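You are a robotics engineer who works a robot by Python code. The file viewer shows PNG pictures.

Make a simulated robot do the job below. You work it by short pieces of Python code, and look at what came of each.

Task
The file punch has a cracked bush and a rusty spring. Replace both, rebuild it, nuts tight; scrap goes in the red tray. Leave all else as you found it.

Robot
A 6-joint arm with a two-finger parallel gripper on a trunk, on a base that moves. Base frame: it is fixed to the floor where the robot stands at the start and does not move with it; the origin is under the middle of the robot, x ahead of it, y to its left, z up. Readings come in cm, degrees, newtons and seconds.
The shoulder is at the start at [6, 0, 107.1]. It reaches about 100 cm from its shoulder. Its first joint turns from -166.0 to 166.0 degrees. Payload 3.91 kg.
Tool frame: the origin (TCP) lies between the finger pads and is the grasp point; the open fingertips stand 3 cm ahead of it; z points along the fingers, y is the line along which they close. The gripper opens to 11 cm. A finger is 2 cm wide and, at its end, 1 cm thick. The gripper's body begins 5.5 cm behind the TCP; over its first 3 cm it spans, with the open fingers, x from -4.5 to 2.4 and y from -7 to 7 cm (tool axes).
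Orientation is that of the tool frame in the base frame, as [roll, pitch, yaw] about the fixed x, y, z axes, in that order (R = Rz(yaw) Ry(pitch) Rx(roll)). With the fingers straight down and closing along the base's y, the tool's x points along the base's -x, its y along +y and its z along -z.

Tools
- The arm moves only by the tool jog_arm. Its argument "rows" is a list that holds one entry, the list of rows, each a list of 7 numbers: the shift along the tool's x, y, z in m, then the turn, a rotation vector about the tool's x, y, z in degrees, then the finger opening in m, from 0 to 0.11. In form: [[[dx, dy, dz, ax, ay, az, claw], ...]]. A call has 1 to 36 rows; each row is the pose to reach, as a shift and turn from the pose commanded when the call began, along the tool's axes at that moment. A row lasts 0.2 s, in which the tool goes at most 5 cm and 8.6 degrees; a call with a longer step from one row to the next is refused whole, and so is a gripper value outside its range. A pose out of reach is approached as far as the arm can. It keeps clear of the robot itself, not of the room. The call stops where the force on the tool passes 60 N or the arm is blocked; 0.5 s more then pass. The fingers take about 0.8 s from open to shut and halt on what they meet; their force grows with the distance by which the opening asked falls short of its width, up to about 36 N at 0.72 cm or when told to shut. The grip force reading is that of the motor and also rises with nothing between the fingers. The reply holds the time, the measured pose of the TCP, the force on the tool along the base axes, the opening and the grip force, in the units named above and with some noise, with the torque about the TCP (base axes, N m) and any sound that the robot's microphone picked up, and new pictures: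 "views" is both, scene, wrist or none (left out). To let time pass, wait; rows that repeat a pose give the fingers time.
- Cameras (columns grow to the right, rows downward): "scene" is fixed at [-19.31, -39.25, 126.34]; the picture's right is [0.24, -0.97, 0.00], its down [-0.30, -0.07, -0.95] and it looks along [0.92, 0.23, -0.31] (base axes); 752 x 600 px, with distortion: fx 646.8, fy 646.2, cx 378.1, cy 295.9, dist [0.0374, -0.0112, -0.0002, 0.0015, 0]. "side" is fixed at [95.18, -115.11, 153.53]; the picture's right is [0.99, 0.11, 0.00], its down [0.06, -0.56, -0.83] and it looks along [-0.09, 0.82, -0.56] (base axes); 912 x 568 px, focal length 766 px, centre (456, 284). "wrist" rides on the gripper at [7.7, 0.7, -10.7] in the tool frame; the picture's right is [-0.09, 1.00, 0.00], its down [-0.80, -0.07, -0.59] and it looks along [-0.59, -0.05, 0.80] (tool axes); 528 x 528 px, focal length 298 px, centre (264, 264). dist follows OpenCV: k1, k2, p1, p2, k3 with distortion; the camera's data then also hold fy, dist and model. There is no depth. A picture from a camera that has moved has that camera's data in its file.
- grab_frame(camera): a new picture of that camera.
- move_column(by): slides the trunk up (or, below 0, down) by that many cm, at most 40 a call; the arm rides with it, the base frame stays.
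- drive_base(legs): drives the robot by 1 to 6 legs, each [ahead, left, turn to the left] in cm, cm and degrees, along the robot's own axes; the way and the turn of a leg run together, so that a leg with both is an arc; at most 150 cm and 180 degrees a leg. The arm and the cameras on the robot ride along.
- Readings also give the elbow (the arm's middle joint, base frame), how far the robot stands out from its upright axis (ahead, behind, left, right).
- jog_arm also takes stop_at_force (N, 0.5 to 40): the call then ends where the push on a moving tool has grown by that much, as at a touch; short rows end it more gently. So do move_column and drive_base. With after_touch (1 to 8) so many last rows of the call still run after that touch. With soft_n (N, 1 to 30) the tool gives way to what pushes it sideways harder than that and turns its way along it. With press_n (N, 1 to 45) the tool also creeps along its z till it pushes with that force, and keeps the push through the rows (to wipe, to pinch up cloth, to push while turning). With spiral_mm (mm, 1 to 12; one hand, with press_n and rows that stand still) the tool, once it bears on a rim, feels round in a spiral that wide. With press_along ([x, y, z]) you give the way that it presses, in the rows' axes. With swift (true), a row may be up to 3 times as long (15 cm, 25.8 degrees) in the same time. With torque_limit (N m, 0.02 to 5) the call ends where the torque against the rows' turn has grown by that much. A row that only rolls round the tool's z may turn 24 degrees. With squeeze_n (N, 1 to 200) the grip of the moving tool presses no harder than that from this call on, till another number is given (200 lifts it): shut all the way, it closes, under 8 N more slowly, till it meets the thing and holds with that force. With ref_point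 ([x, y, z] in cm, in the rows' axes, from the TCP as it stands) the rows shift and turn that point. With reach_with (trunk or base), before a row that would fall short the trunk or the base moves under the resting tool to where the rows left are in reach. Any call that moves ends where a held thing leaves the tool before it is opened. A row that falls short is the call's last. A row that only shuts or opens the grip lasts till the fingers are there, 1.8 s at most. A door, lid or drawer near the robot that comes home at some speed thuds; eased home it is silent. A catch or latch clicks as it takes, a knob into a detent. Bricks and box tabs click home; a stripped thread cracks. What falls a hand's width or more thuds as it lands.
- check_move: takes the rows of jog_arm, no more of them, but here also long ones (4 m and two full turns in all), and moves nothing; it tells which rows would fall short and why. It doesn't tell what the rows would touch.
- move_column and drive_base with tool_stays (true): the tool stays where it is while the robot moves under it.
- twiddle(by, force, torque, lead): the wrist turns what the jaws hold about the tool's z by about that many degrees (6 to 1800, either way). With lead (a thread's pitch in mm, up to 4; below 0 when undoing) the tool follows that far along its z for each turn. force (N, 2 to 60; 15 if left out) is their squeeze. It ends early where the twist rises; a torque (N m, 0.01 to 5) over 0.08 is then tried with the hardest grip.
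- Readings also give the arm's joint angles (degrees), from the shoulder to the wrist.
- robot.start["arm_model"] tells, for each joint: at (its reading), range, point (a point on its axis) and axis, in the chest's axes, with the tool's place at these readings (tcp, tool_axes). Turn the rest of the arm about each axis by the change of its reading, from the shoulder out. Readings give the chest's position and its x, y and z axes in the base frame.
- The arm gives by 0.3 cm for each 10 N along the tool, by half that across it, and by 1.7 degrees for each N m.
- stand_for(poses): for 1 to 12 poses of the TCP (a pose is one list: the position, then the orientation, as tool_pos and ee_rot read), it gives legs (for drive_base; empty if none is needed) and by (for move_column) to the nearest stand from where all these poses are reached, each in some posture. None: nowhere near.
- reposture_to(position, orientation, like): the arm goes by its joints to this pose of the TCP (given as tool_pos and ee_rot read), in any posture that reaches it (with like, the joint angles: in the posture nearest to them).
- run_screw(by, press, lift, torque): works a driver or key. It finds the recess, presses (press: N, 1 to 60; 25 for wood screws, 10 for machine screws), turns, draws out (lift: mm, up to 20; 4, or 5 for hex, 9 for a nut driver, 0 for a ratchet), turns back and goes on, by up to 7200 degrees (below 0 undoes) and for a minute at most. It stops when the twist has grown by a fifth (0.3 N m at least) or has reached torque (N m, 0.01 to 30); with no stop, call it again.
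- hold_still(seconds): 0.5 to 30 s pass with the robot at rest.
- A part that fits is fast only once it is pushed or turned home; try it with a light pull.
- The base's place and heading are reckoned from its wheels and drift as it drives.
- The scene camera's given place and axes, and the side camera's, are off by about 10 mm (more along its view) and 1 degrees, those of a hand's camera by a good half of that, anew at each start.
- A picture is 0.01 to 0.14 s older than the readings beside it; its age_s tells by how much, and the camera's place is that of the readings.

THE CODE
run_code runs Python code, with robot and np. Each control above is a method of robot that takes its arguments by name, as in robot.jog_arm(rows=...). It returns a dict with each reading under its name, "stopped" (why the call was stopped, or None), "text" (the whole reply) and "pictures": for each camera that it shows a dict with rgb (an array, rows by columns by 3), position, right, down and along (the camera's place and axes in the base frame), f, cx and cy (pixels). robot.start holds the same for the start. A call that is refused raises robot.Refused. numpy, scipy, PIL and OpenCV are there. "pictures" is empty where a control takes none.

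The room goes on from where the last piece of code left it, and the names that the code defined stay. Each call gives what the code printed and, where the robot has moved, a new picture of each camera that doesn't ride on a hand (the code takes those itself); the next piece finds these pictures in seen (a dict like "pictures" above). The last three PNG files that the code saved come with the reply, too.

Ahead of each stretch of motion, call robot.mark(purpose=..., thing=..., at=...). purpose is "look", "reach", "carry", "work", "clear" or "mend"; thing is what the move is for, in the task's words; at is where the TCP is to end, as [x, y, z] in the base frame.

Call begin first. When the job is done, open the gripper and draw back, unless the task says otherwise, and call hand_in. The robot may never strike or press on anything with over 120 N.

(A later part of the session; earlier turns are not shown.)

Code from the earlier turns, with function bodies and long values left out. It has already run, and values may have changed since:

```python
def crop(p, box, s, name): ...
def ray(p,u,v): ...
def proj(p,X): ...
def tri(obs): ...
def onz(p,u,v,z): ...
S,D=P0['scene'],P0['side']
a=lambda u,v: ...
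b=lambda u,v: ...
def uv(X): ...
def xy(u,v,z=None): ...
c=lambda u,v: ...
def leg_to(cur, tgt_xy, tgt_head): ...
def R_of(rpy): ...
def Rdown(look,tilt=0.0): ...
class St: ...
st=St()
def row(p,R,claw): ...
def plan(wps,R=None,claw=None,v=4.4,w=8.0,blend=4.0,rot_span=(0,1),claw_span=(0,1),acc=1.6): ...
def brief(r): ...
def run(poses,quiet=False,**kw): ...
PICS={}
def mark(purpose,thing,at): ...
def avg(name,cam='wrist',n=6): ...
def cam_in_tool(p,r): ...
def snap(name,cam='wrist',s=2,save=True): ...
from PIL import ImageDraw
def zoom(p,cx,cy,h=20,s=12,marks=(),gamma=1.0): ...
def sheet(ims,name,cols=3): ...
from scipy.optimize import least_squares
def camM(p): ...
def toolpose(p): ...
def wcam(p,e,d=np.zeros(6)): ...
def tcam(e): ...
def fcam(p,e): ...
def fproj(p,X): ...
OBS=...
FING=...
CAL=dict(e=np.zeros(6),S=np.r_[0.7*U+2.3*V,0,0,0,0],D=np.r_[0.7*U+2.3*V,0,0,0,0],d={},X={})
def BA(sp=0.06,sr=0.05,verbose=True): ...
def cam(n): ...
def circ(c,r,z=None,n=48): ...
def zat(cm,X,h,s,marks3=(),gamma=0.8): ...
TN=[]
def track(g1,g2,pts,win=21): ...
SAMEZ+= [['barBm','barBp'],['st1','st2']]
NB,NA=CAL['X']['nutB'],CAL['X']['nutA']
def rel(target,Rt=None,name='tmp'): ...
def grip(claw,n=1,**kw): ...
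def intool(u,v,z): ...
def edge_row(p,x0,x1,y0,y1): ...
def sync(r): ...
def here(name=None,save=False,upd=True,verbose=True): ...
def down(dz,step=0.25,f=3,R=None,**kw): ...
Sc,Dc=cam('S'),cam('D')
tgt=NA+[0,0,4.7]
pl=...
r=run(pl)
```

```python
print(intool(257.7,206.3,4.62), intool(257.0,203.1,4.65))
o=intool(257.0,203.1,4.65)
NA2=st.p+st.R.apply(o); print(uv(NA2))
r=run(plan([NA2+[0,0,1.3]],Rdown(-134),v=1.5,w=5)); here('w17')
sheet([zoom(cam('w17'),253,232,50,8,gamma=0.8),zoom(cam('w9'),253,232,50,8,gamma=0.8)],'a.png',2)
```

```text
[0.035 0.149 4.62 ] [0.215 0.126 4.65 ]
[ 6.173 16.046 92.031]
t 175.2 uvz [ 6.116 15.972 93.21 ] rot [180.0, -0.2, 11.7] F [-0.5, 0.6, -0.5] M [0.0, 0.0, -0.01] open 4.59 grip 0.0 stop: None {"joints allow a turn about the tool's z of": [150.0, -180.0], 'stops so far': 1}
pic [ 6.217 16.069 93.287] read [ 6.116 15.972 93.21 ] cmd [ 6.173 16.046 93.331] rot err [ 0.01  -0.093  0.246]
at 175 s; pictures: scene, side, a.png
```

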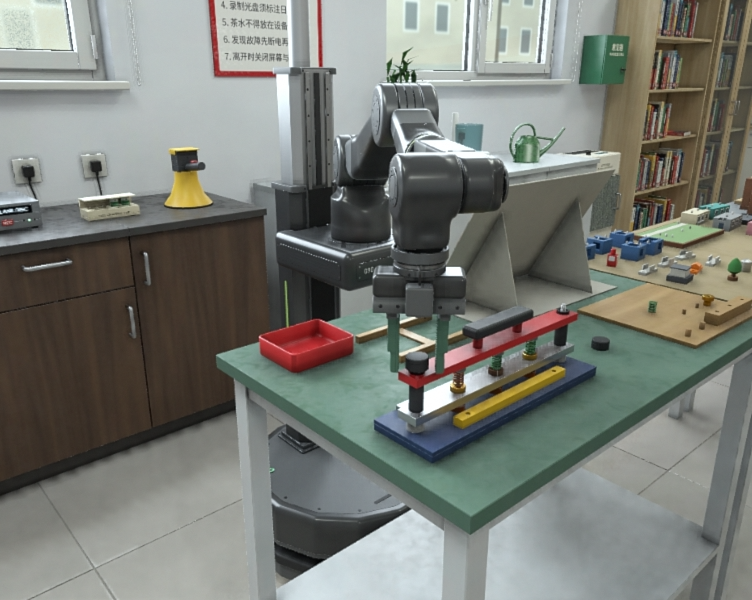

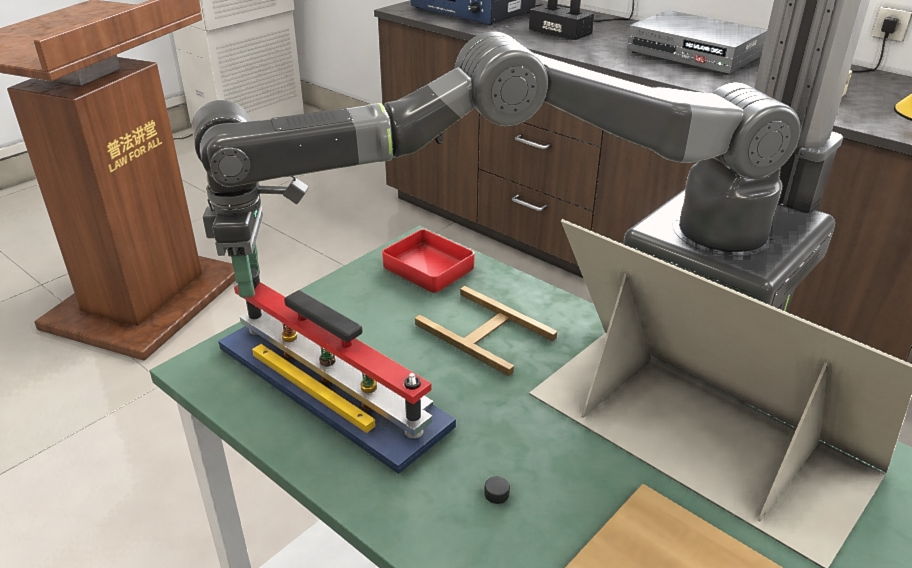

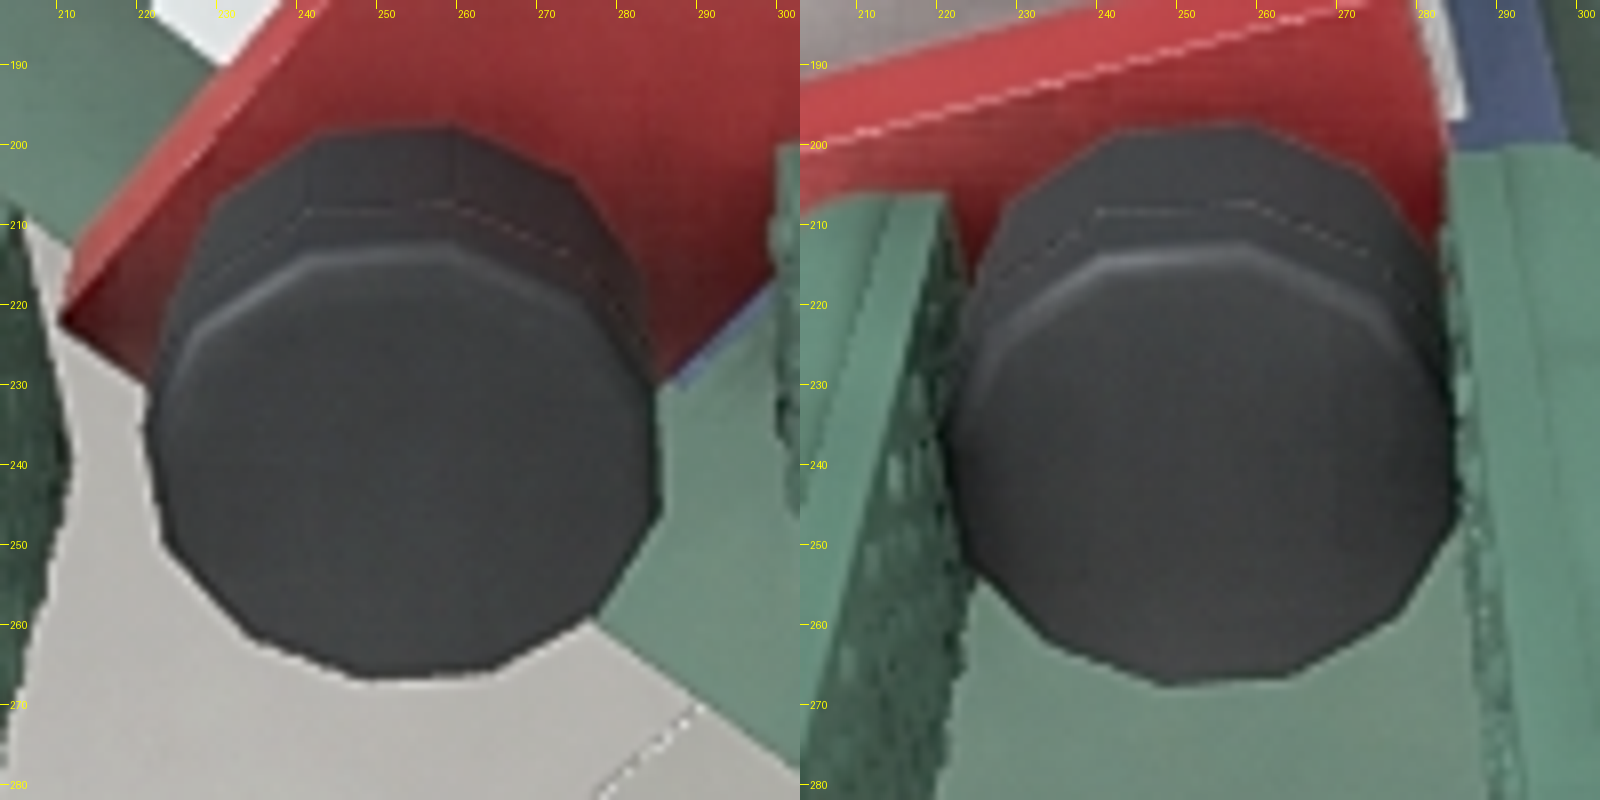

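```python
mark('work','far nut',NA2+[0,0,2.2])
NA_GRIP=st.p.copy(); tot=0
for i in range(3):
    r=robot.twiddle(by=-1800,force=15,lead=-1.4,**({'torque':0.3} if i==0 else {})); sync(r); st.claw=r['opening']; brief(r); tot+=r['fingers rolled']
    if r['stopped'] or r['opening']<3.3: break
print(tot, r['joint angles']); here('w18')
Dn=avg('Dx','side',3); Sn=avg('Sx','scene',3)
sheet([zoom(cam('w18'),253,232,70,5,gamma=0.8),zoom(Sn,417,360,35,10),zoom(Dn,248,280,35,10),zoom(Dn,412,385,35,10)],'a.png',2)
```

```text
t 239.1 uvz [ 6.223 16.082 93.61 ] rot [179.9, 0.2, 172.0] F [-0.6, -0.3, -0.3] M [0.0, -0.02, 0.01] open 4.73 grip 0.0 stop: None {'mean force': [-0.29, 0.02, 0.15], 'stops so far': 1, 'fingers rolled': -880.0, 'strokes': 6}
t 295.8 uvz [ 6.152 15.972 94.34 ] rot [-179.7, -0.5, 172.1] F [0.4, 0.3, -0.7] M [0.0, 0.01, -0.02] open 3.01 grip 13.7 stop: it has come off its thread and is still held {'stops so far': 1, 'fingers rolled': -720.0, 'strokes': 5}
-1600.0 [30.0, 78.5, 0.0, 12.2, -0.1, 88.6, -146.1]
pic [ 6.168 15.946 94.542] read [ 6.152 15.972 94.34 ] cmd [ 6.152 15.972 94.34 ] rot err [ 0.13  -0.069  0.02 ]
at 296 s; pictures: scene, side, a.png
```

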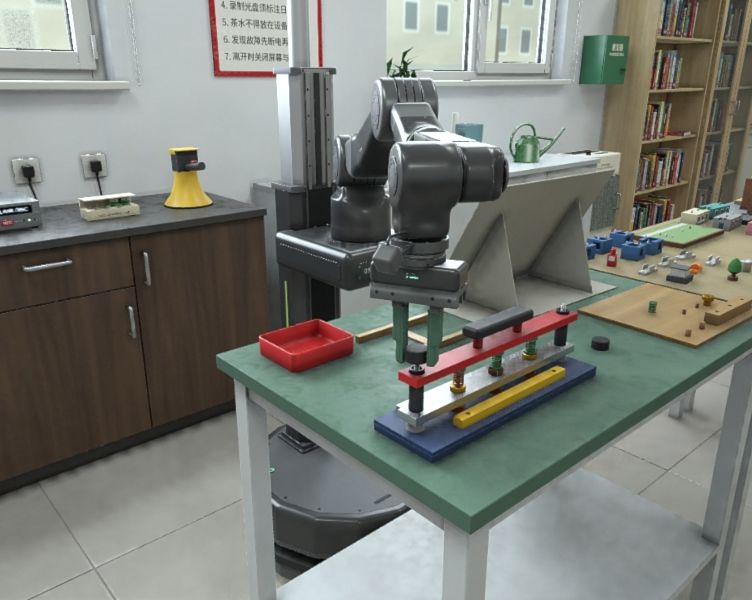

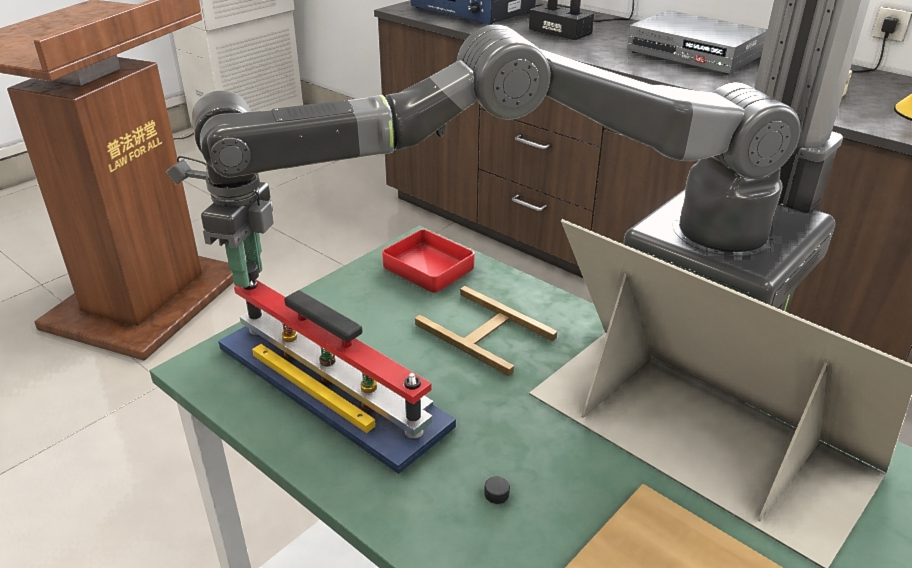

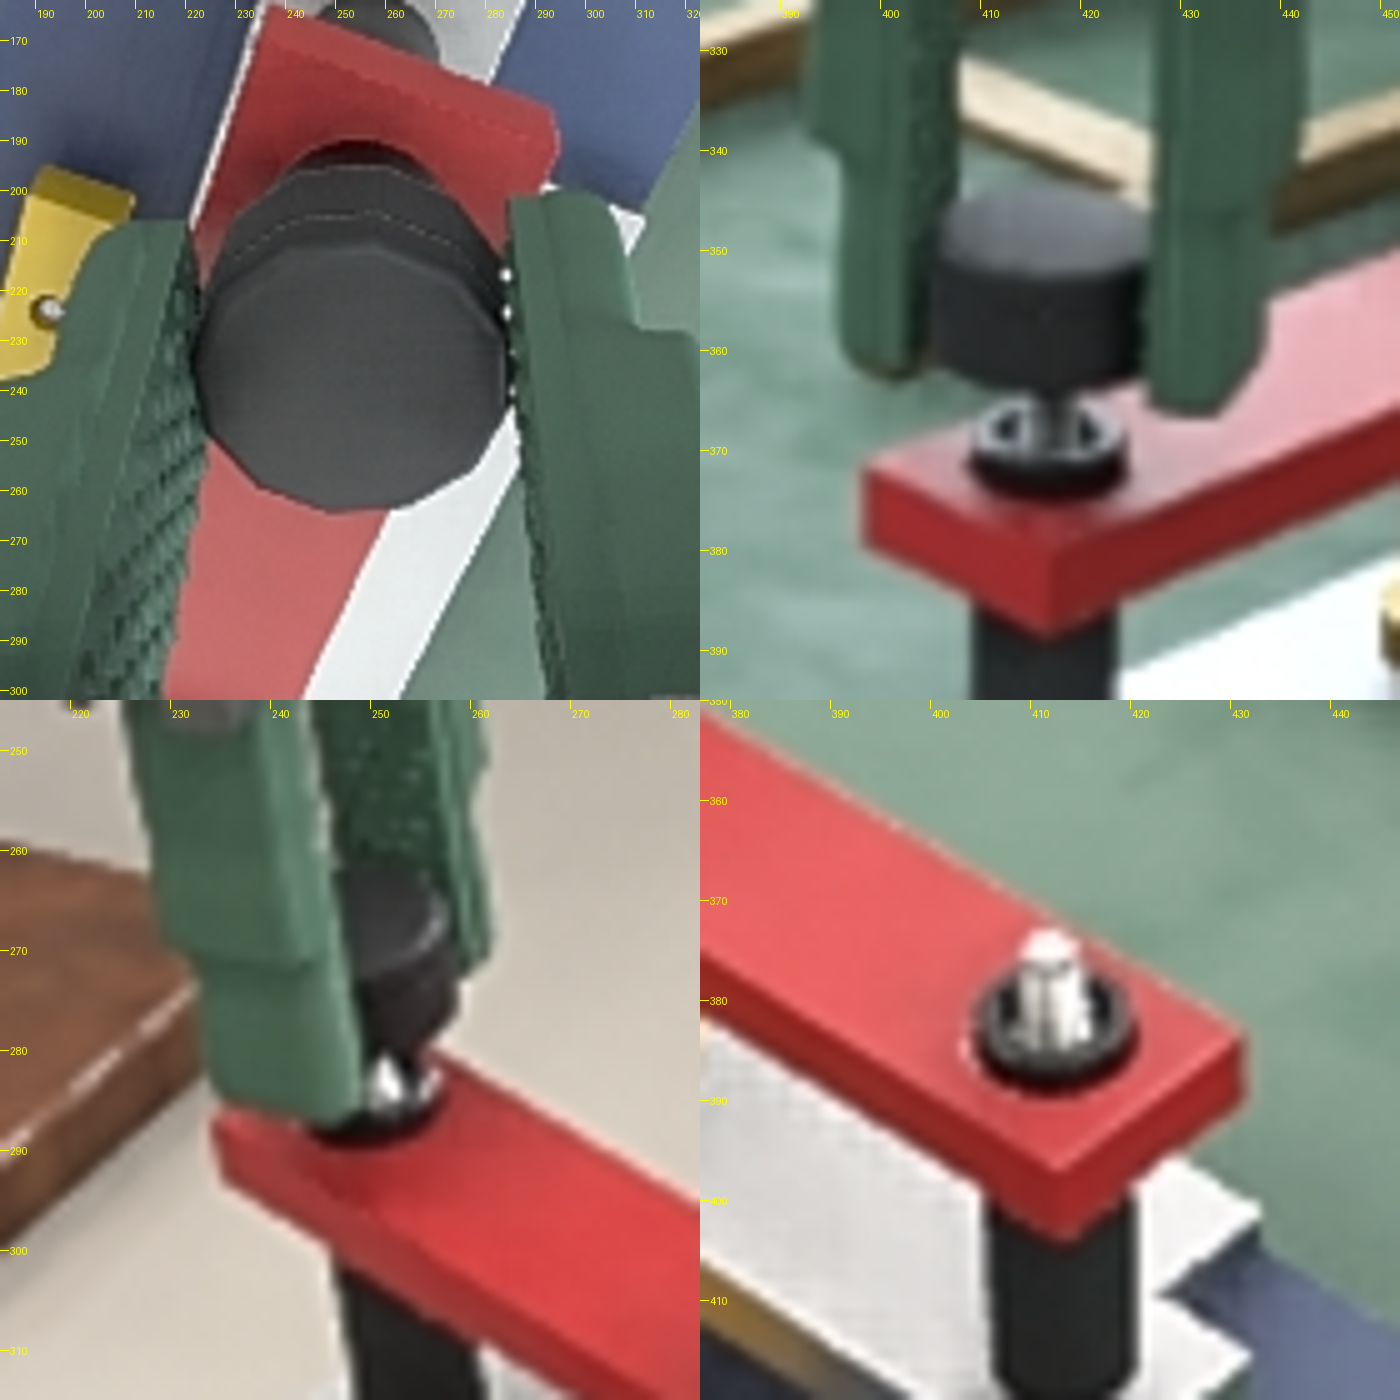

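```python
PKA=xy(9,36.5,83.0); st.claw=0.0
mark('carry','far nut',PKA)
pl=plan([st.p+[0,0,2.6],xy(8,32,96.5),xy(9,36.5,90),PKA+[0,0,0.8]],Rdown(0),blend=[1.6,6,3],rot_span=(0.1,0.9),v=4.0)
print(len(pl),robot.check_move(rows=[[row(*q) for q in pl]])['text']); r=run(pl,squeeze_n=20); here('w19')
r=down(1.3,step=0.2,f=2.5); here('w20')
```

```text
11 every row is in reach
t 298.3 uvz [ 8.98 36.54 83.81] rot [-180.0, 0.1, 145.6] F [0.5, 0.4, -0.6] M [0.01, -0.01, -0.02] open 3.01 grip 20.7 stop: None {"joints allow a turn about the tool's z of": [300.0, -40.0], 'stops so far': 1}
pic [ 9.144 36.523 83.774] read [ 8.98 36.54 83.81] cmd [ 9.  36.5 83.8] rot err [-0.029 -0.11   0.234]
t 300.1 uvz [ 8.931 36.664 82.96 ] rot [-180.0, 0.1, 145.6] F [-0.6, 0.1, -0.4] M [0.0, 0.0, 0.01] open 3.01 grip 21.2 stop: stopped in row 7: the force on the tool changed by as much as was asked; the commanded pose now lies on the row's line, as far along as the tool got {"joints allow a turn about the tool's z of": [300.0, -40.0], 'stops so far': 1, 'stopped in row 7': "the force on the tool changed by as much as was asked; the commanded pose now lies on the row's line, as far along as the tool got"}
pic [ 9.014 36.475 83.14 ] read [ 8.931 36.664 82.96 ] cmd [ 8.931 36.664 82.96 ] rot err [-0.017 -0.043  0.09 ]
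at 300 s; pictures: scene, side
```

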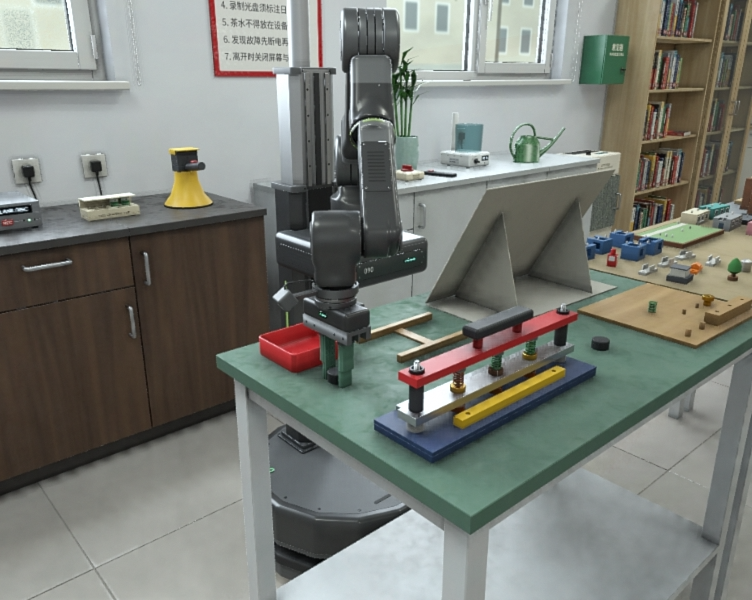

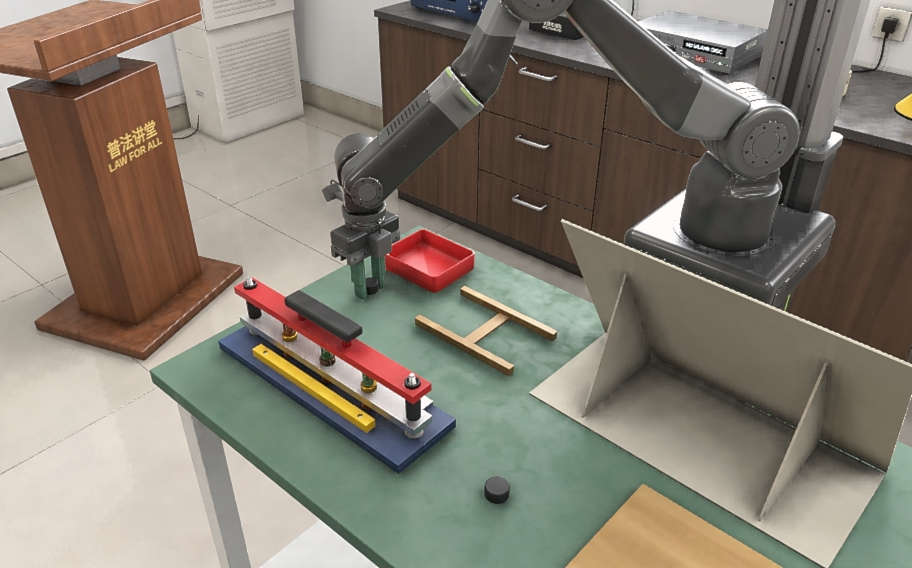

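```python
PKA=st.p.copy(); PKA_R=st.R
mark('clear','far nut',st.p+[0,0,3])
r=grip(5.0); here('w21')
PC=xy(22.66,16.27,0); AX=0.85
tgt=PC+[0,0,98.5]
mark('reach','beam of the file punch',PC+[0,0,94])
pl=plan([st.p+[0,0,7],xy(17,24,100.5),tgt+[0,0,1.5],tgt],Rdown(AX),blend=[4,5,1.2])
r=run(pl); here('w22',True)
sheet([zoom(cam('w20'),253,232,50,8,gamma=0.8),zoom(cam('w21'),253,232,50,8,gamma=0.8)],'a.png',2)
```

```text
t 300.9 uvz [ 8.967 36.664 83.02 ] rot [179.9, 0.1, 145.6] F [-0.6, 0.2, 0.1] M [0.02, -0.01, -0.01] open 4.98 grip 0.1 stop: None {'mean force': [-0.31, 0.11, 0.12], "joints allow a turn about the tool's z of": [300.0, -40.0], 'stops so far': 1}
pic [ 9.113 36.463 83.149] read [ 8.967 36.664 83.02 ] cmd [ 8.952 36.617 83.005] rot err [0.021 0.054 0.029]
t 303.6 uvz [22.629 16.155 98.44 ] rot [-179.9, -0.3, 146.1] F [-0.5, 0.1, 0.0] M [0.01, -0.01, 0.01] open 4.98 grip 0.0 stop: None {"joints allow a turn about the tool's z of": [280.0, -60.0], 'stops so far': 1}
pic [22.706 16.305 98.389] read [22.629 16.155 98.44 ] cmd [22.66 16.27 98.5 ] rot err [ 0.089  0.222 -0.091]
at 304 s; pictures: scene, side, w22.png, a.png
```

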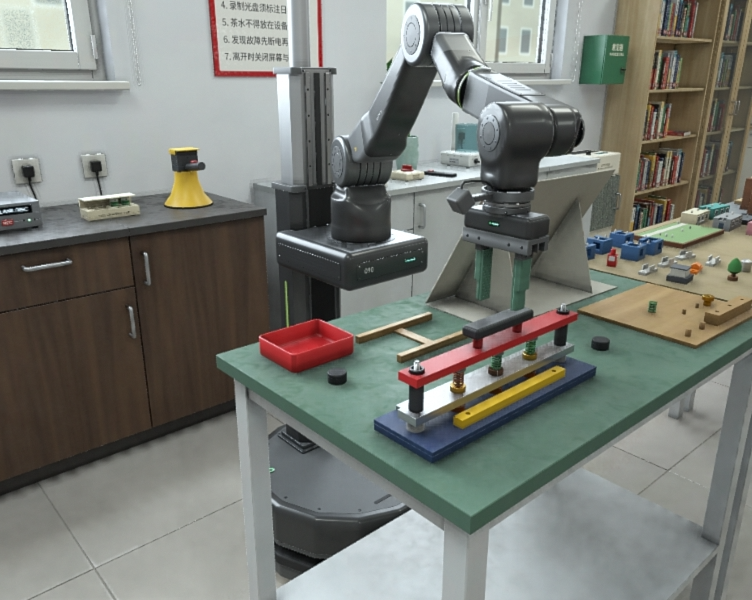

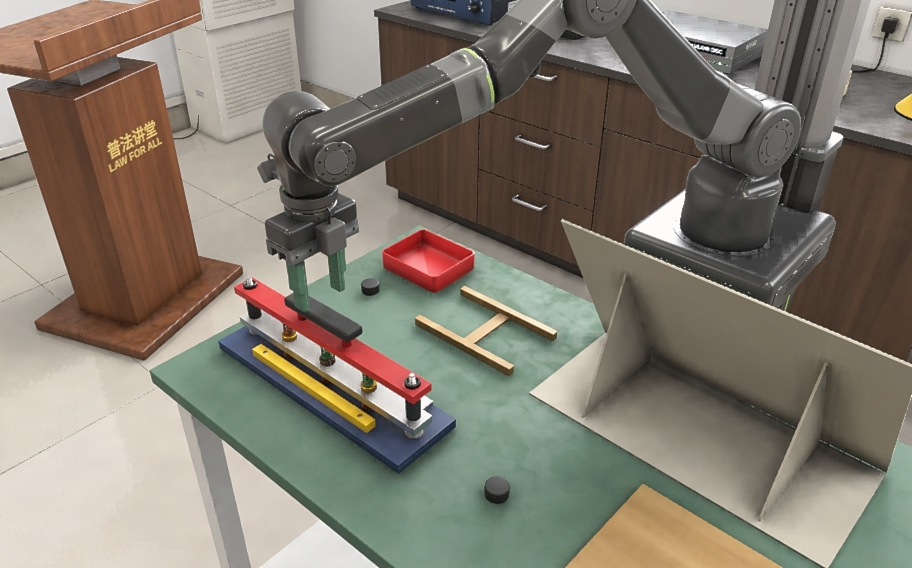

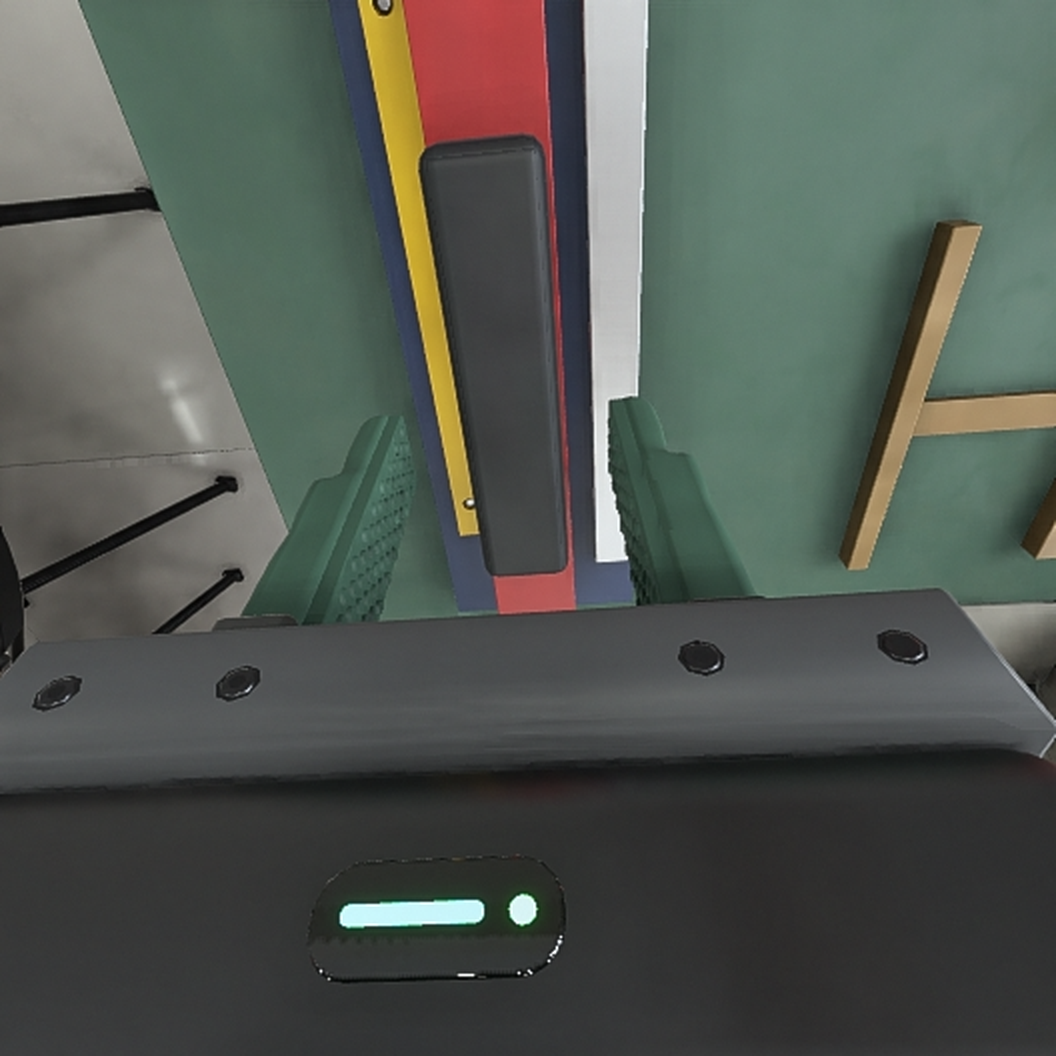

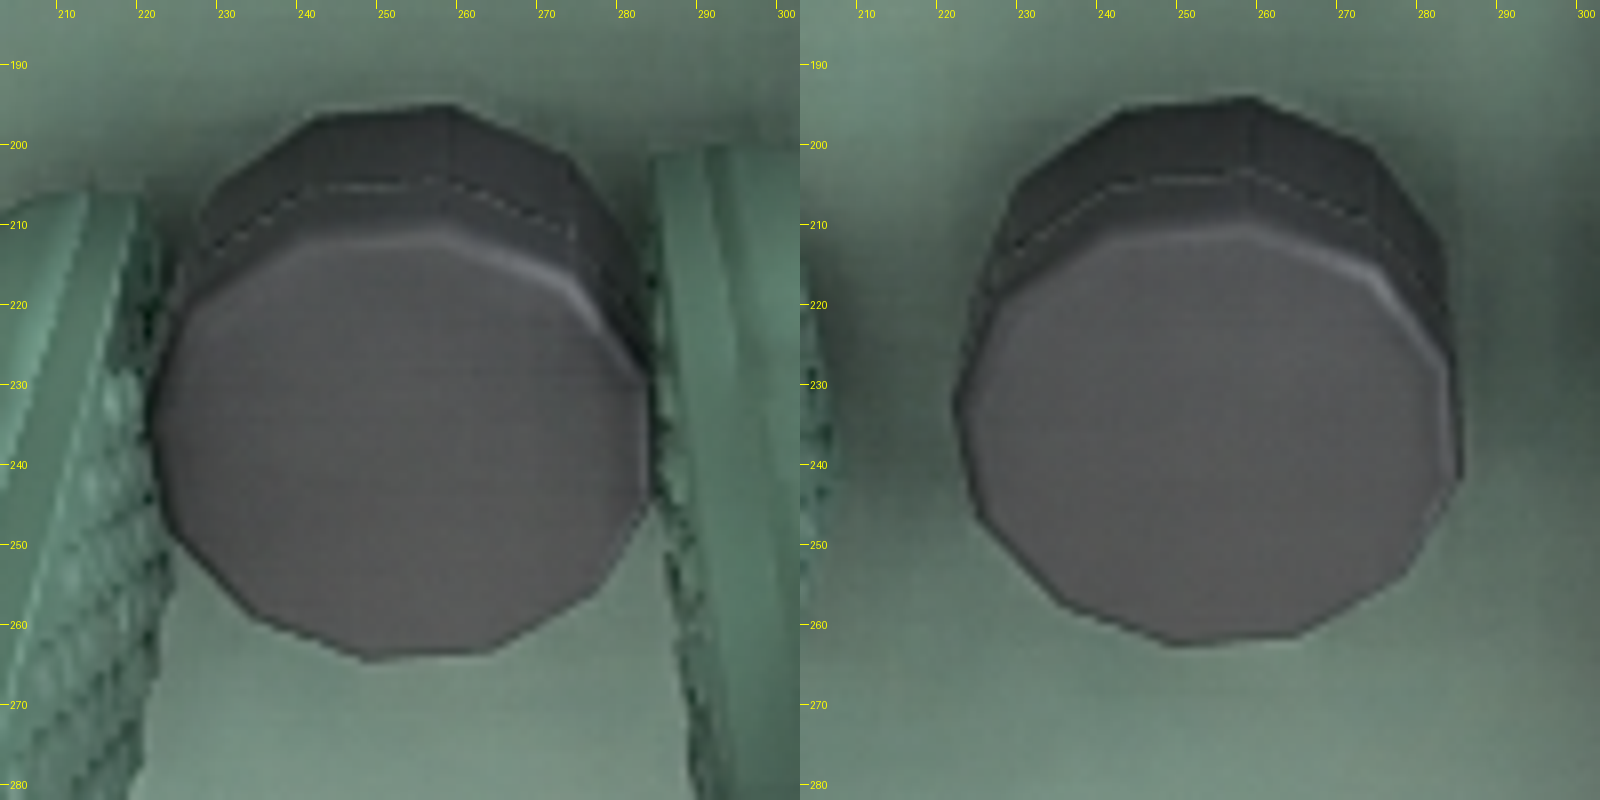

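```python
def show_known(n,extra=(),h=12,s=13):
    c_=cam(n); ims=[]
    for k,X in list(CAL['X'].items())+list(extra):
        if k.startswith('nut'): continue
        if (X-c_['position'])@c_['along']<=0: continue
        q=fproj(c_,X)
        if 3<q[0]<525 and 3<q[1]<300:
            im=zoom(c_,q[0],q[1],h,s,[q],0.8); ImageDraw.Draw(im).text((im.width-90,im.height-14),n+' '+k,fill=(255,0,0)); ims.append(im); print(n,k,q.round(1))
    return ims
Sc,Dc=cam('S'),cam('D')
ex=[('yh1',tri([(Sc,a(540,716)),(Dc,b(293,459))])[0]),('yh2',tri([(Sc,a(969,504)),(Dc,b(720,745))])[0]),('barAp',xy(4.45,17.65,89.9)),('st3',xy(7.7,21.4,82.4)),('st4',xy(7.7,19.2,82.4))]
sheet(show_known('w22',ex),'a.png',4); sheet(show_known('w16',ex)+show_known('w11',ex),'b.png',4); sheet(show_known('w18',ex)+show_known('w8',ex),'c.png',4)
```

```text
w22 H1am [476.9 110.8]
w22 H1ap [491.3 109.4]
w22 H1bm [423.4 283.7]
w22 H1bp [433.6 283. ]
w22 H2bm [517.3 278.3]
w22 bBp [316.  298.8]
w22 st1 [317.2 279. ]
w22 st2 [298.1 280. ]
w22 yh2 [233.8 250.3]
w16 T1 [288.4 282.6]
w16 bAm [270.2 214.1]
w16 bAp [189.8 112.5]
w16 yh1 [350.2 142. ]
w16 barAp [217.3 182.7]
w16 st3 [231.4  74.8]
w16 st4 [250.  103.6]
w11 H1bm [374.3 294.8]
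w11 bBm [179.2 128.3]
w11 bBp [283.8 225.4]
w11 barBm [212.  210.7]
w11 barBp [257.6 248. ]
w11 st1 [321.3 199.7]
w11 st2 [303.8 180.2]
w11 yh2 [296.8  44.3]
w18 bAm [197.9  95.8]
w18 bAp [336. 153.]
w18 yh1 [193.4 222.4]
w18 barAp [296.5 191.2]
w18 st3 [312.7 206.4]
w18 st4 [288.5 197. ]
w8 bBm [307.1 218.8]
w8 bBp [261.6  71. ]
w8 barBm [293.4 237.9]
w8 barBp [272.8 181.7]
w8 st1 [202.6  98.7]
w8 st2 [217.1 133.7]
w8 yh1 [  7.8 299.1]
w8 yh2 [195.8 238.7]
at 304 s; pictures: a.png, b.png, c.png
```

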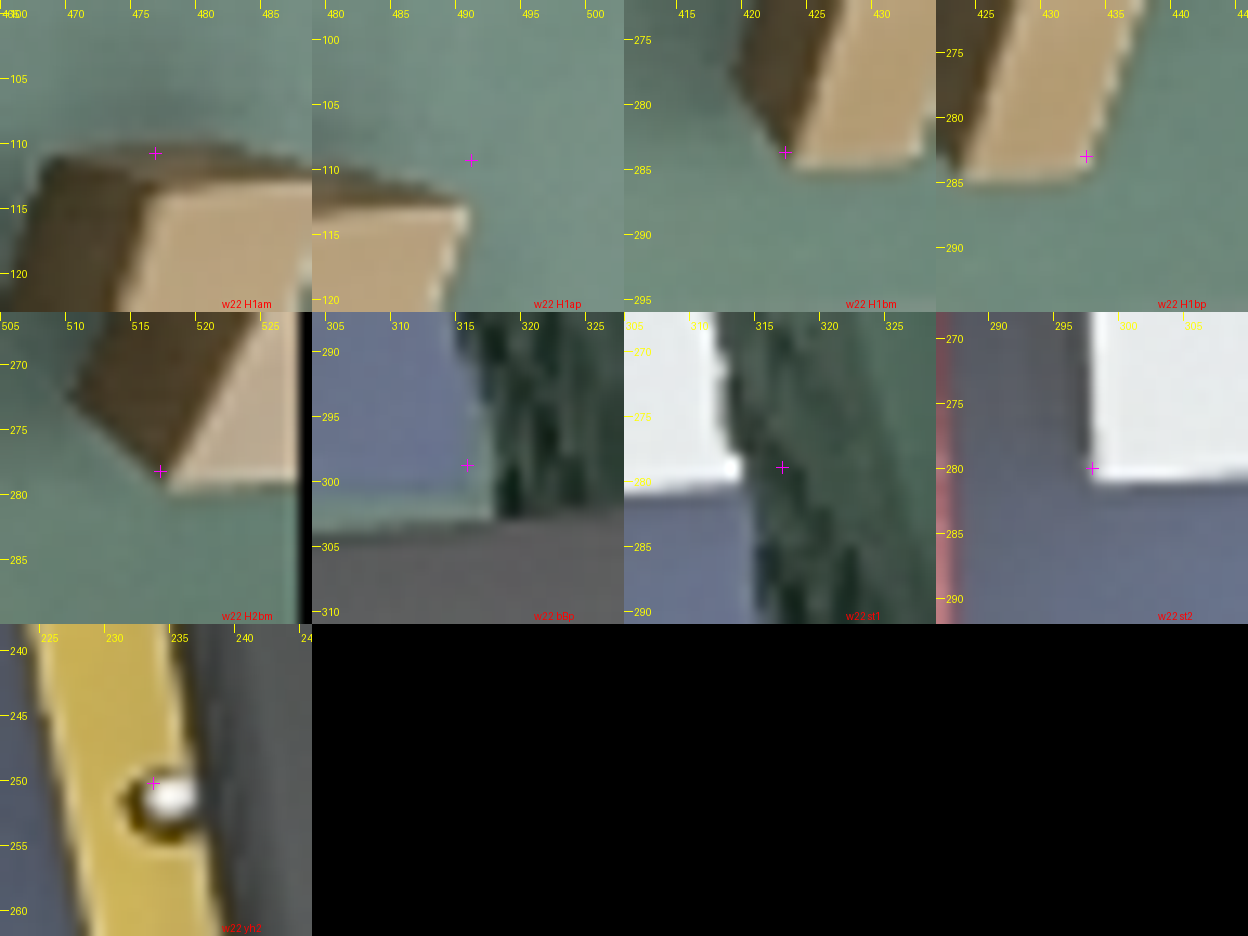

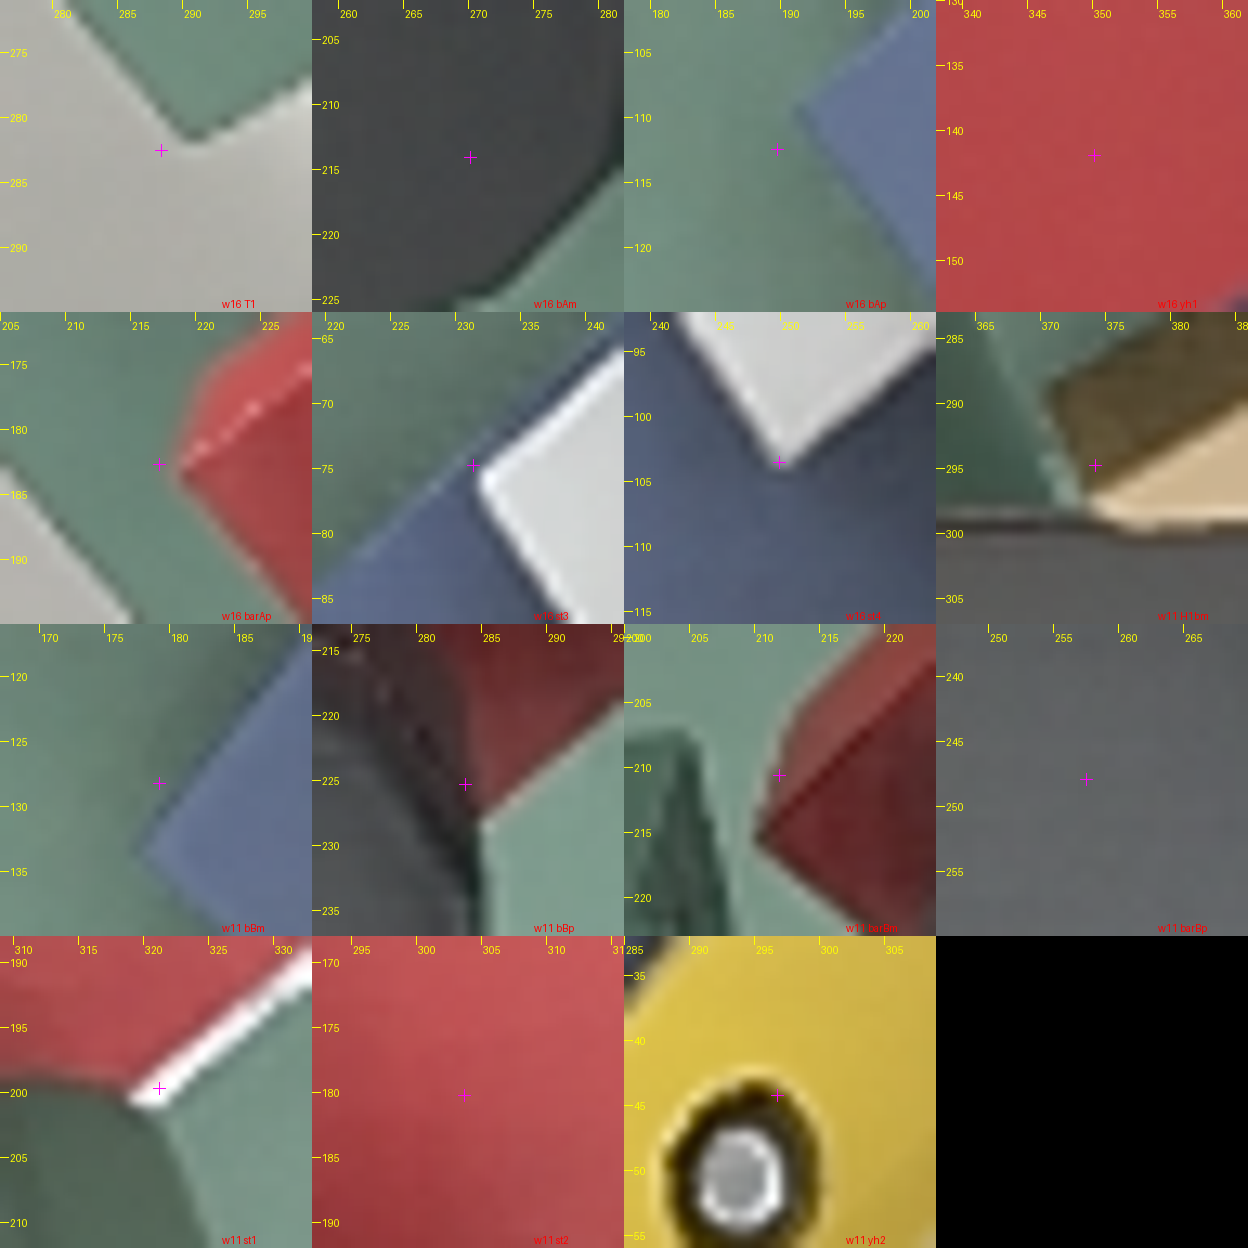

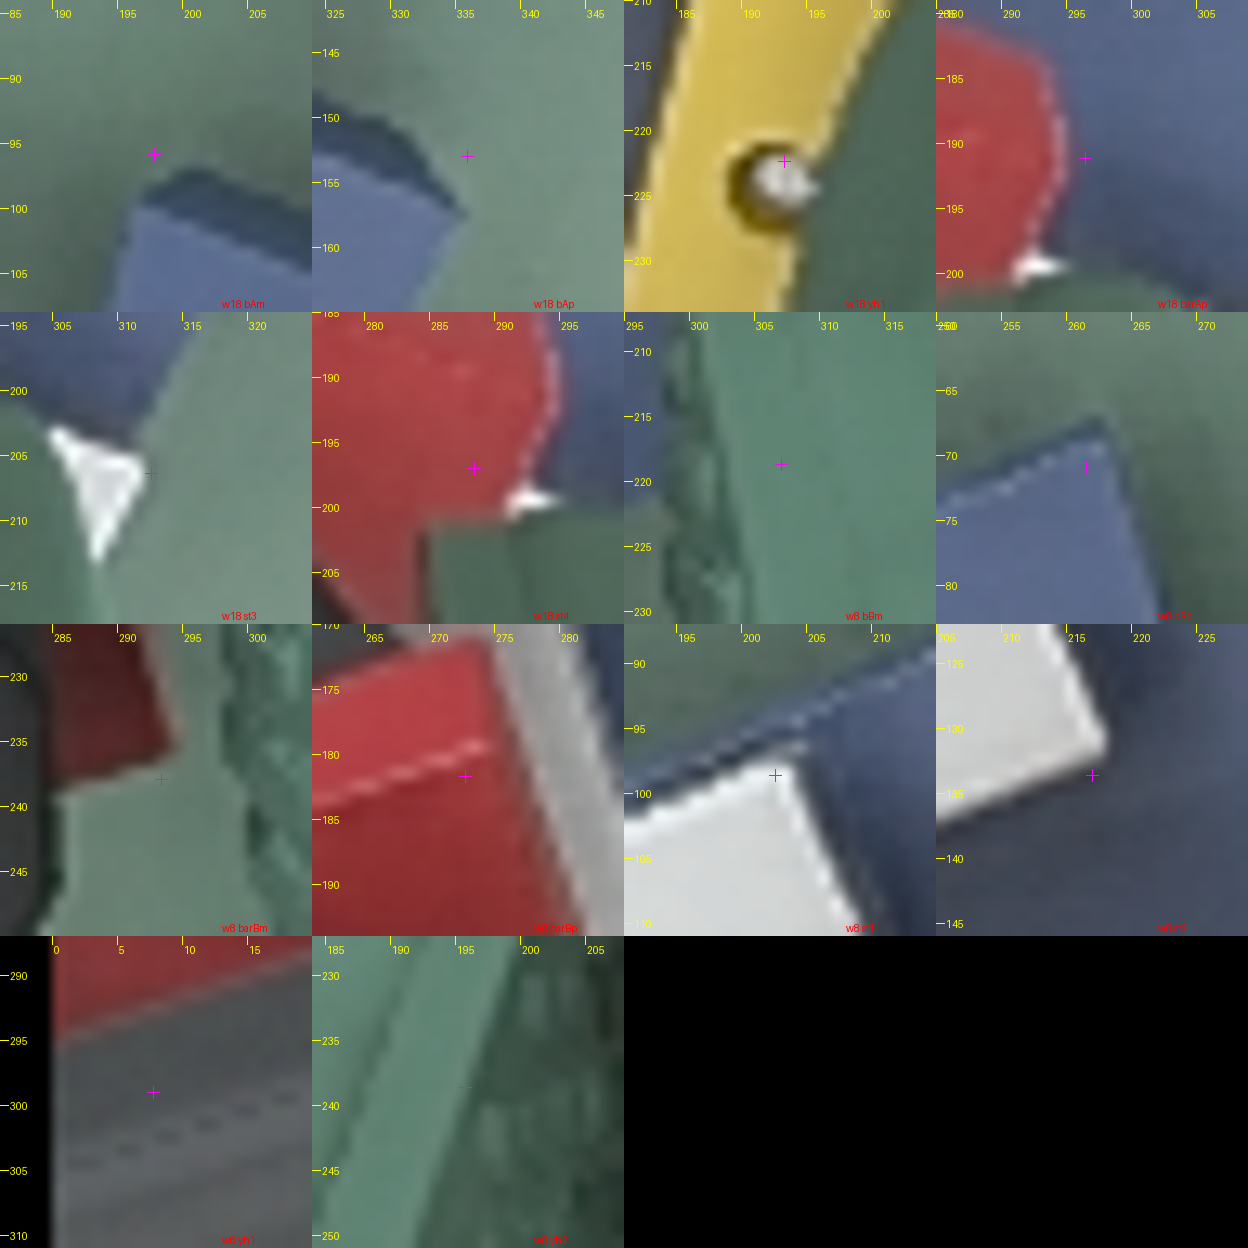

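```python
OBS['w22']={'H1am':(476.7,111.9),'H1ap':(491.2,110.6),'H1bm':(423.7,285.2),'H1bp':(433.9,284.6),'H2bm':(517.5,279.9),'st2':(297.9,281.4),'yh2':(234.3,252.0),'bBp':(316.4,300.6)}
OBS['w22']['H1am']=(476.7,112.0); OBS['w22']['H1ap']=(491.2,110.7)
OBS['w16']={'T1':(290.6,282.4),'bAp':(190.9,109.4),'barAp':(218.4,183.3),'st3':(231.3,75.6),'st4':(250.3,104.6),'nutA':(257.0,203.1)}
OBS['w11']={'H1bm':(373.4,297.3),'bBm':(177.3,133.5),'barBm':(209.8,215.6),'yh2':(294.2,50.6)}
OBS['w18']={'bAm':(196.2,99.6),'bAp':(336.2,157.5),'yh1':(192.4,224.5),'st3':(312.4,205.4)}
OBS['w8']={'bBp':(263.3,68.8),'barBm':(294.6,235.7),'barBp':(274.6,179.2),'st1':(203.6,96.9),'st2':(218.4,131.7),'nutB':(253.0,239.7)}
OBS['S'].update(yh1=a(540,716),yh2=a(969,504)); OBS['D'].update(yh1=b(293,459),yh2=b(720,745))
SAMEZ[-1]+=['st3','st4']; SAMEZ+=[['yh1','yh2']]; SAMEZ[5]+=['barAp']
for k,X in ex: CAL['X'][k]=X
sheet([zoom(cam('w22'),484,112,12,16),zoom(cam('w22'),428,283,12,16)],'a.png',2)
FIXZ={'T1':(80.0,0.08)}
def BA(sp=0.07,sr=0.07,verbose=1):
    ws=[k for k in OBS if k not in 'SD']; names=sorted({n for o in OBS.values() for n in o})
    def cams(x):
        c={'S':fcam(S,x[6:12]),'D':fcam(D,x[12:18])}
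        for i,w in enumerate(ws): c[w]=wcam(PICS[w],x[:6],x[20+6*i:26+6*i])
        return c
    x0=np.r_[CAL['e'],CAL['S'],CAL['D'],1.0,0.0,np.ravel([CAL['d'].get(w,np.zeros(6)) for w in ws])]; c=cams(x0); o=len(x0)
    X0=[CAL['X'][n] if n in CAL['X'] else tri([(c[k],OBS[k][n]) for k in OBS if n in OBS[k]])[0] for n in names]
    x0=np.r_[x0,np.ravel(X0)]; idx={n:i for i,n in enumerate(names)}
    def res(x,det=False):
        c=cams(x); X=x[o:].reshape(-1,3); R=[]; dd={}
        for k,ob in OBS.items():
            e=np.atleast_2d(fproj(c[k],X[[idx[n] for n in ob]]))-np.array(list(ob.values())); R.append(e.ravel()/0.4); dd[k]={n:q for n,q in zip(ob,e.round(1).tolist()) if max(map(abs,q))>0.55}
        tc=tcam(x[:6]); w=x[18]
        for op,q in FING:
            h=op/2+x[19]; e=fproj(tc,np.array([[w,-h,3],[-w,-h,3],[w,h,3],[-w,h,3]]))-np.array(q); R.append(e.ravel()/0.4); dd[op]=e.round(1).tolist()
        for g in SAMEZ:
            z=X[[idx[n] for n in g],2]; R.append((z-z.mean())/0.02)
        R.append([(X[idx[n],2]-z)/s for n,(z,s) in FIXZ.items()])
        R+= [x[:3]/0.6,x[3:6]/0.6,x[6:9]/4,x[9:12]/1.5,x[12:15]/4,x[15:18]/1.5,[(x[18]-1)/0.1,x[19]/0.03]]
        dp=x[20:o].reshape(-1,6); R+=[dp[:,:3].ravel()/sp,dp[:,3:].ravel()/sr]
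        return dd if det else np.concatenate(R)
    s=least_squares(res,x0,loss='soft_l1',f_scale=2,max_nfev=15); x=s.x
    CAL.update(e=x[:6],S=x[6:12],D=x[12:18],d={w:x[20+6*i:26+6*i] for i,w in enumerate(ws)},X=dict(zip(names,x[o:].reshape(-1,3))))
    sd=np.sqrt(np.diag(np.linalg.inv(s.jac.T@s.jac)))
    print('cost',s.cost,len(s.fun)-len(x)); print('e',x[:6],'sd',sd[:6],'finger',x[18:20])
    if verbose:
        for w in ws: print(w,CAL['d'][w])
        for k,v in res(x,True).items():
            if v: print(k,v)
        for n in names: print(n,uv(CAL['X'][n]),sd[o+3*idx[n]:o+3*idx[n]+3])
BA(); print(np.mean(TN,0),np.std(TN,0),len(TN))
```

```text
cost 39.17875979044648 160
e [-0.47   0.339  0.17  -0.023 -0.058 -0.387] sd [0.038 0.022 0.049 0.06  0.076 0.067] finger [0.96  0.043]
w4 [-0.075 -0.017  0.027  0.008  0.051 -0.023]
w5 [-0.011 -0.024  0.054 -0.007  0.047 -0.008]
w6 [ 0.113 -0.057 -0.009 -0.037 -0.014  0.054]
w7 [ 0.094 -0.007 -0.024  0.021 -0.014  0.01 ]
w22 [ 0.057  0.022 -0.007  0.017  0.017 -0.01 ]
w16 [-0.051  0.007 -0.003  0.008 -0.008 -0.011]
w11 [-0.114  0.095 -0.028  0.012  0.026 -0.026]
w18 [ 0.044  0.006 -0.002 -0.006 -0.012  0.015]
w8 [-0.051 -0.015  0.082  0.002 -0.008  0.003]
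w4 {'H2ap': [0.6, -0.2], 'T2': [0.0, 0.6]}
D {'barBm': [-0.6, -0.2]}
11.0 [[-0.1, -0.2], [-0.4, 0.2], [-0.1, -0.0], [-0.2, -0.0]]
7.0 [[0.2, -0.1], [0.1, 0.2], [-0.4, 0.1], [0.3, -0.4]]
Bm [65.163  5.824 80.673] [0.069 0.087 0.087]
Bp [65.405 29.777 80.67 ] [0.089 0.085 0.088]
H1am [21.249 34.82  81.293] [0.049 0.043 0.068]
H1ap [21.227 35.994 81.282] [0.049 0.044 0.068]
H1bm [40.253 35.088 81.295] [0.052 0.047 0.069]
H1bp [40.241 36.29  81.292] [0.057 0.05  0.069]
H2am [21.141 45.859 81.293] [0.068 0.054 0.069]
H2ap [21.106 47.017 81.286] [0.064 0.055 0.07 ]
H2bm [40.148 46.08  81.292] [0.062 0.052 0.07 ]
H2bp [40.122 47.246 81.29 ] [0.064 0.058 0.07 ]
T1 [ 0.063  0.835 79.877] [0.076 0.061 0.068]
T2 [-0.738 58.501 79.868] [0.109 0.107 0.072]
bAm [ 3.853 10.444 81.711] [0.057 0.053 0.068]
bAp [ 3.625 21.4   81.716] [0.053 0.049 0.068]
bBm [41.795 11.109 81.711] [0.045 0.044 0.068]
bBp [41.581 22.08  81.709] [0.042 0.038 0.069]
barAp [ 4.483 17.593 90.022] [0.061 0.05  0.067]
barBm [40.932 14.899 90.021] [0.041 0.039 0.061]
barBp [40.851 18.243 90.022] [0.041 0.038 0.067]
nutA [ 6.232 16.008 92.127] [0.057 0.047 0.064]
nutB [39.216 16.614 92.127] [0.043 0.038 0.064]
peg1 [68.195  8.74  81.89 ] [0.082 0.098 0.103]
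st1 [37.602 21.933 82.495] [0.042 0.038 0.086]
st2 [37.628 19.75  82.497] [0.041 0.037 0.083]
st3 [ 7.624 21.354 82.491] [0.053 0.048 0.085]
st4 [ 7.652 19.133 82.494] [0.056 0.053 0.086]
yh1 [12.763 12.667 83.043] [0.058 0.051 0.069]
yh2 [32.776 13.041 83.04 ] [0.044 0.04  0.068]
[  7.728   0.755 -10.845] [0.113 0.106 0.098] 18
at 304 s; pictures: a.png
```

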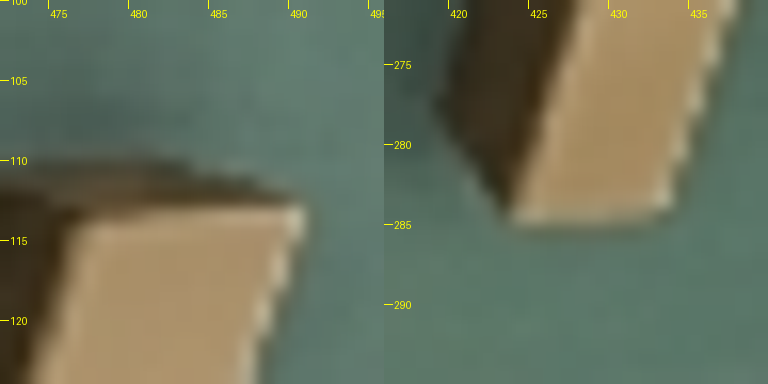

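```python
OBS['w22']['H1am']=(476.7,113.9); OBS['w22']['H1ap']=(491.2,112.7)
BA(verbose=0)
NA,NB=CAL['X']['nutA'],CAL['X']['nutB']; PC=(NA+NB)/2; PC[2]=0; dd=uv(NB)-uv(NA); AX=np.degrees(np.arctan2(dd[1],dd[0])); UX=(NB-NA)*[1,1,0]; UX/=np.linalg.norm(UX); VX=np.array([-UX[1],UX[0],0])
print(uv(NA),uv(NB),uv(PC),AX,CAL['d']['w22'])
def pxyz(a,b,z): return PC+a*UX+b*VX+[0,0,z]
def rect(a,b,z,n=30):
    t=np.linspace(-1,1,n); return np.array([pxyz(a*s,b*k,z) for s in t for k in (-1,1)]+[pxyz(a*k,b*s,z) for s in t[::4] for k in (-1,1)])
c22=cam('w22')
mk=[rect(6.5,1.5,93.0),rect(18.2,1.67,90.02,80)]
sheet([zat(c22,pxyz(-5.5,0,93),45,7,mk),zat(c22,pxyz(5.5,0,93),45,7,mk),zat(cam('S'),pxyz(0,0,92),45,7,mk),zat(cam('D'),pxyz(0,0,92),45,7,mk)],'a.png',2)
for n in ('w22',): print('true tool',uv(toolpose(PICS[n])[0]+CAL['d'][n][:3]),'cmd',uv(st.p))
```

```text
cost 37.702919440292455 160
e [-0.447  0.334  0.147 -0.034 -0.091 -0.404] sd [0.038 0.022 0.049 0.06  0.076 0.067] finger [0.962 0.052]
[ 6.252 16.017 92.141] [39.217 16.616 92.141] [22.735 16.317  0.   ] 1.0410020042130712 [0.004 0.031 0.018 0.005 0.009 0.007]
true tool [22.692 16.333 98.408] cmd [22.662 16.26  98.479]
at 304 s; pictures: a.png
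```

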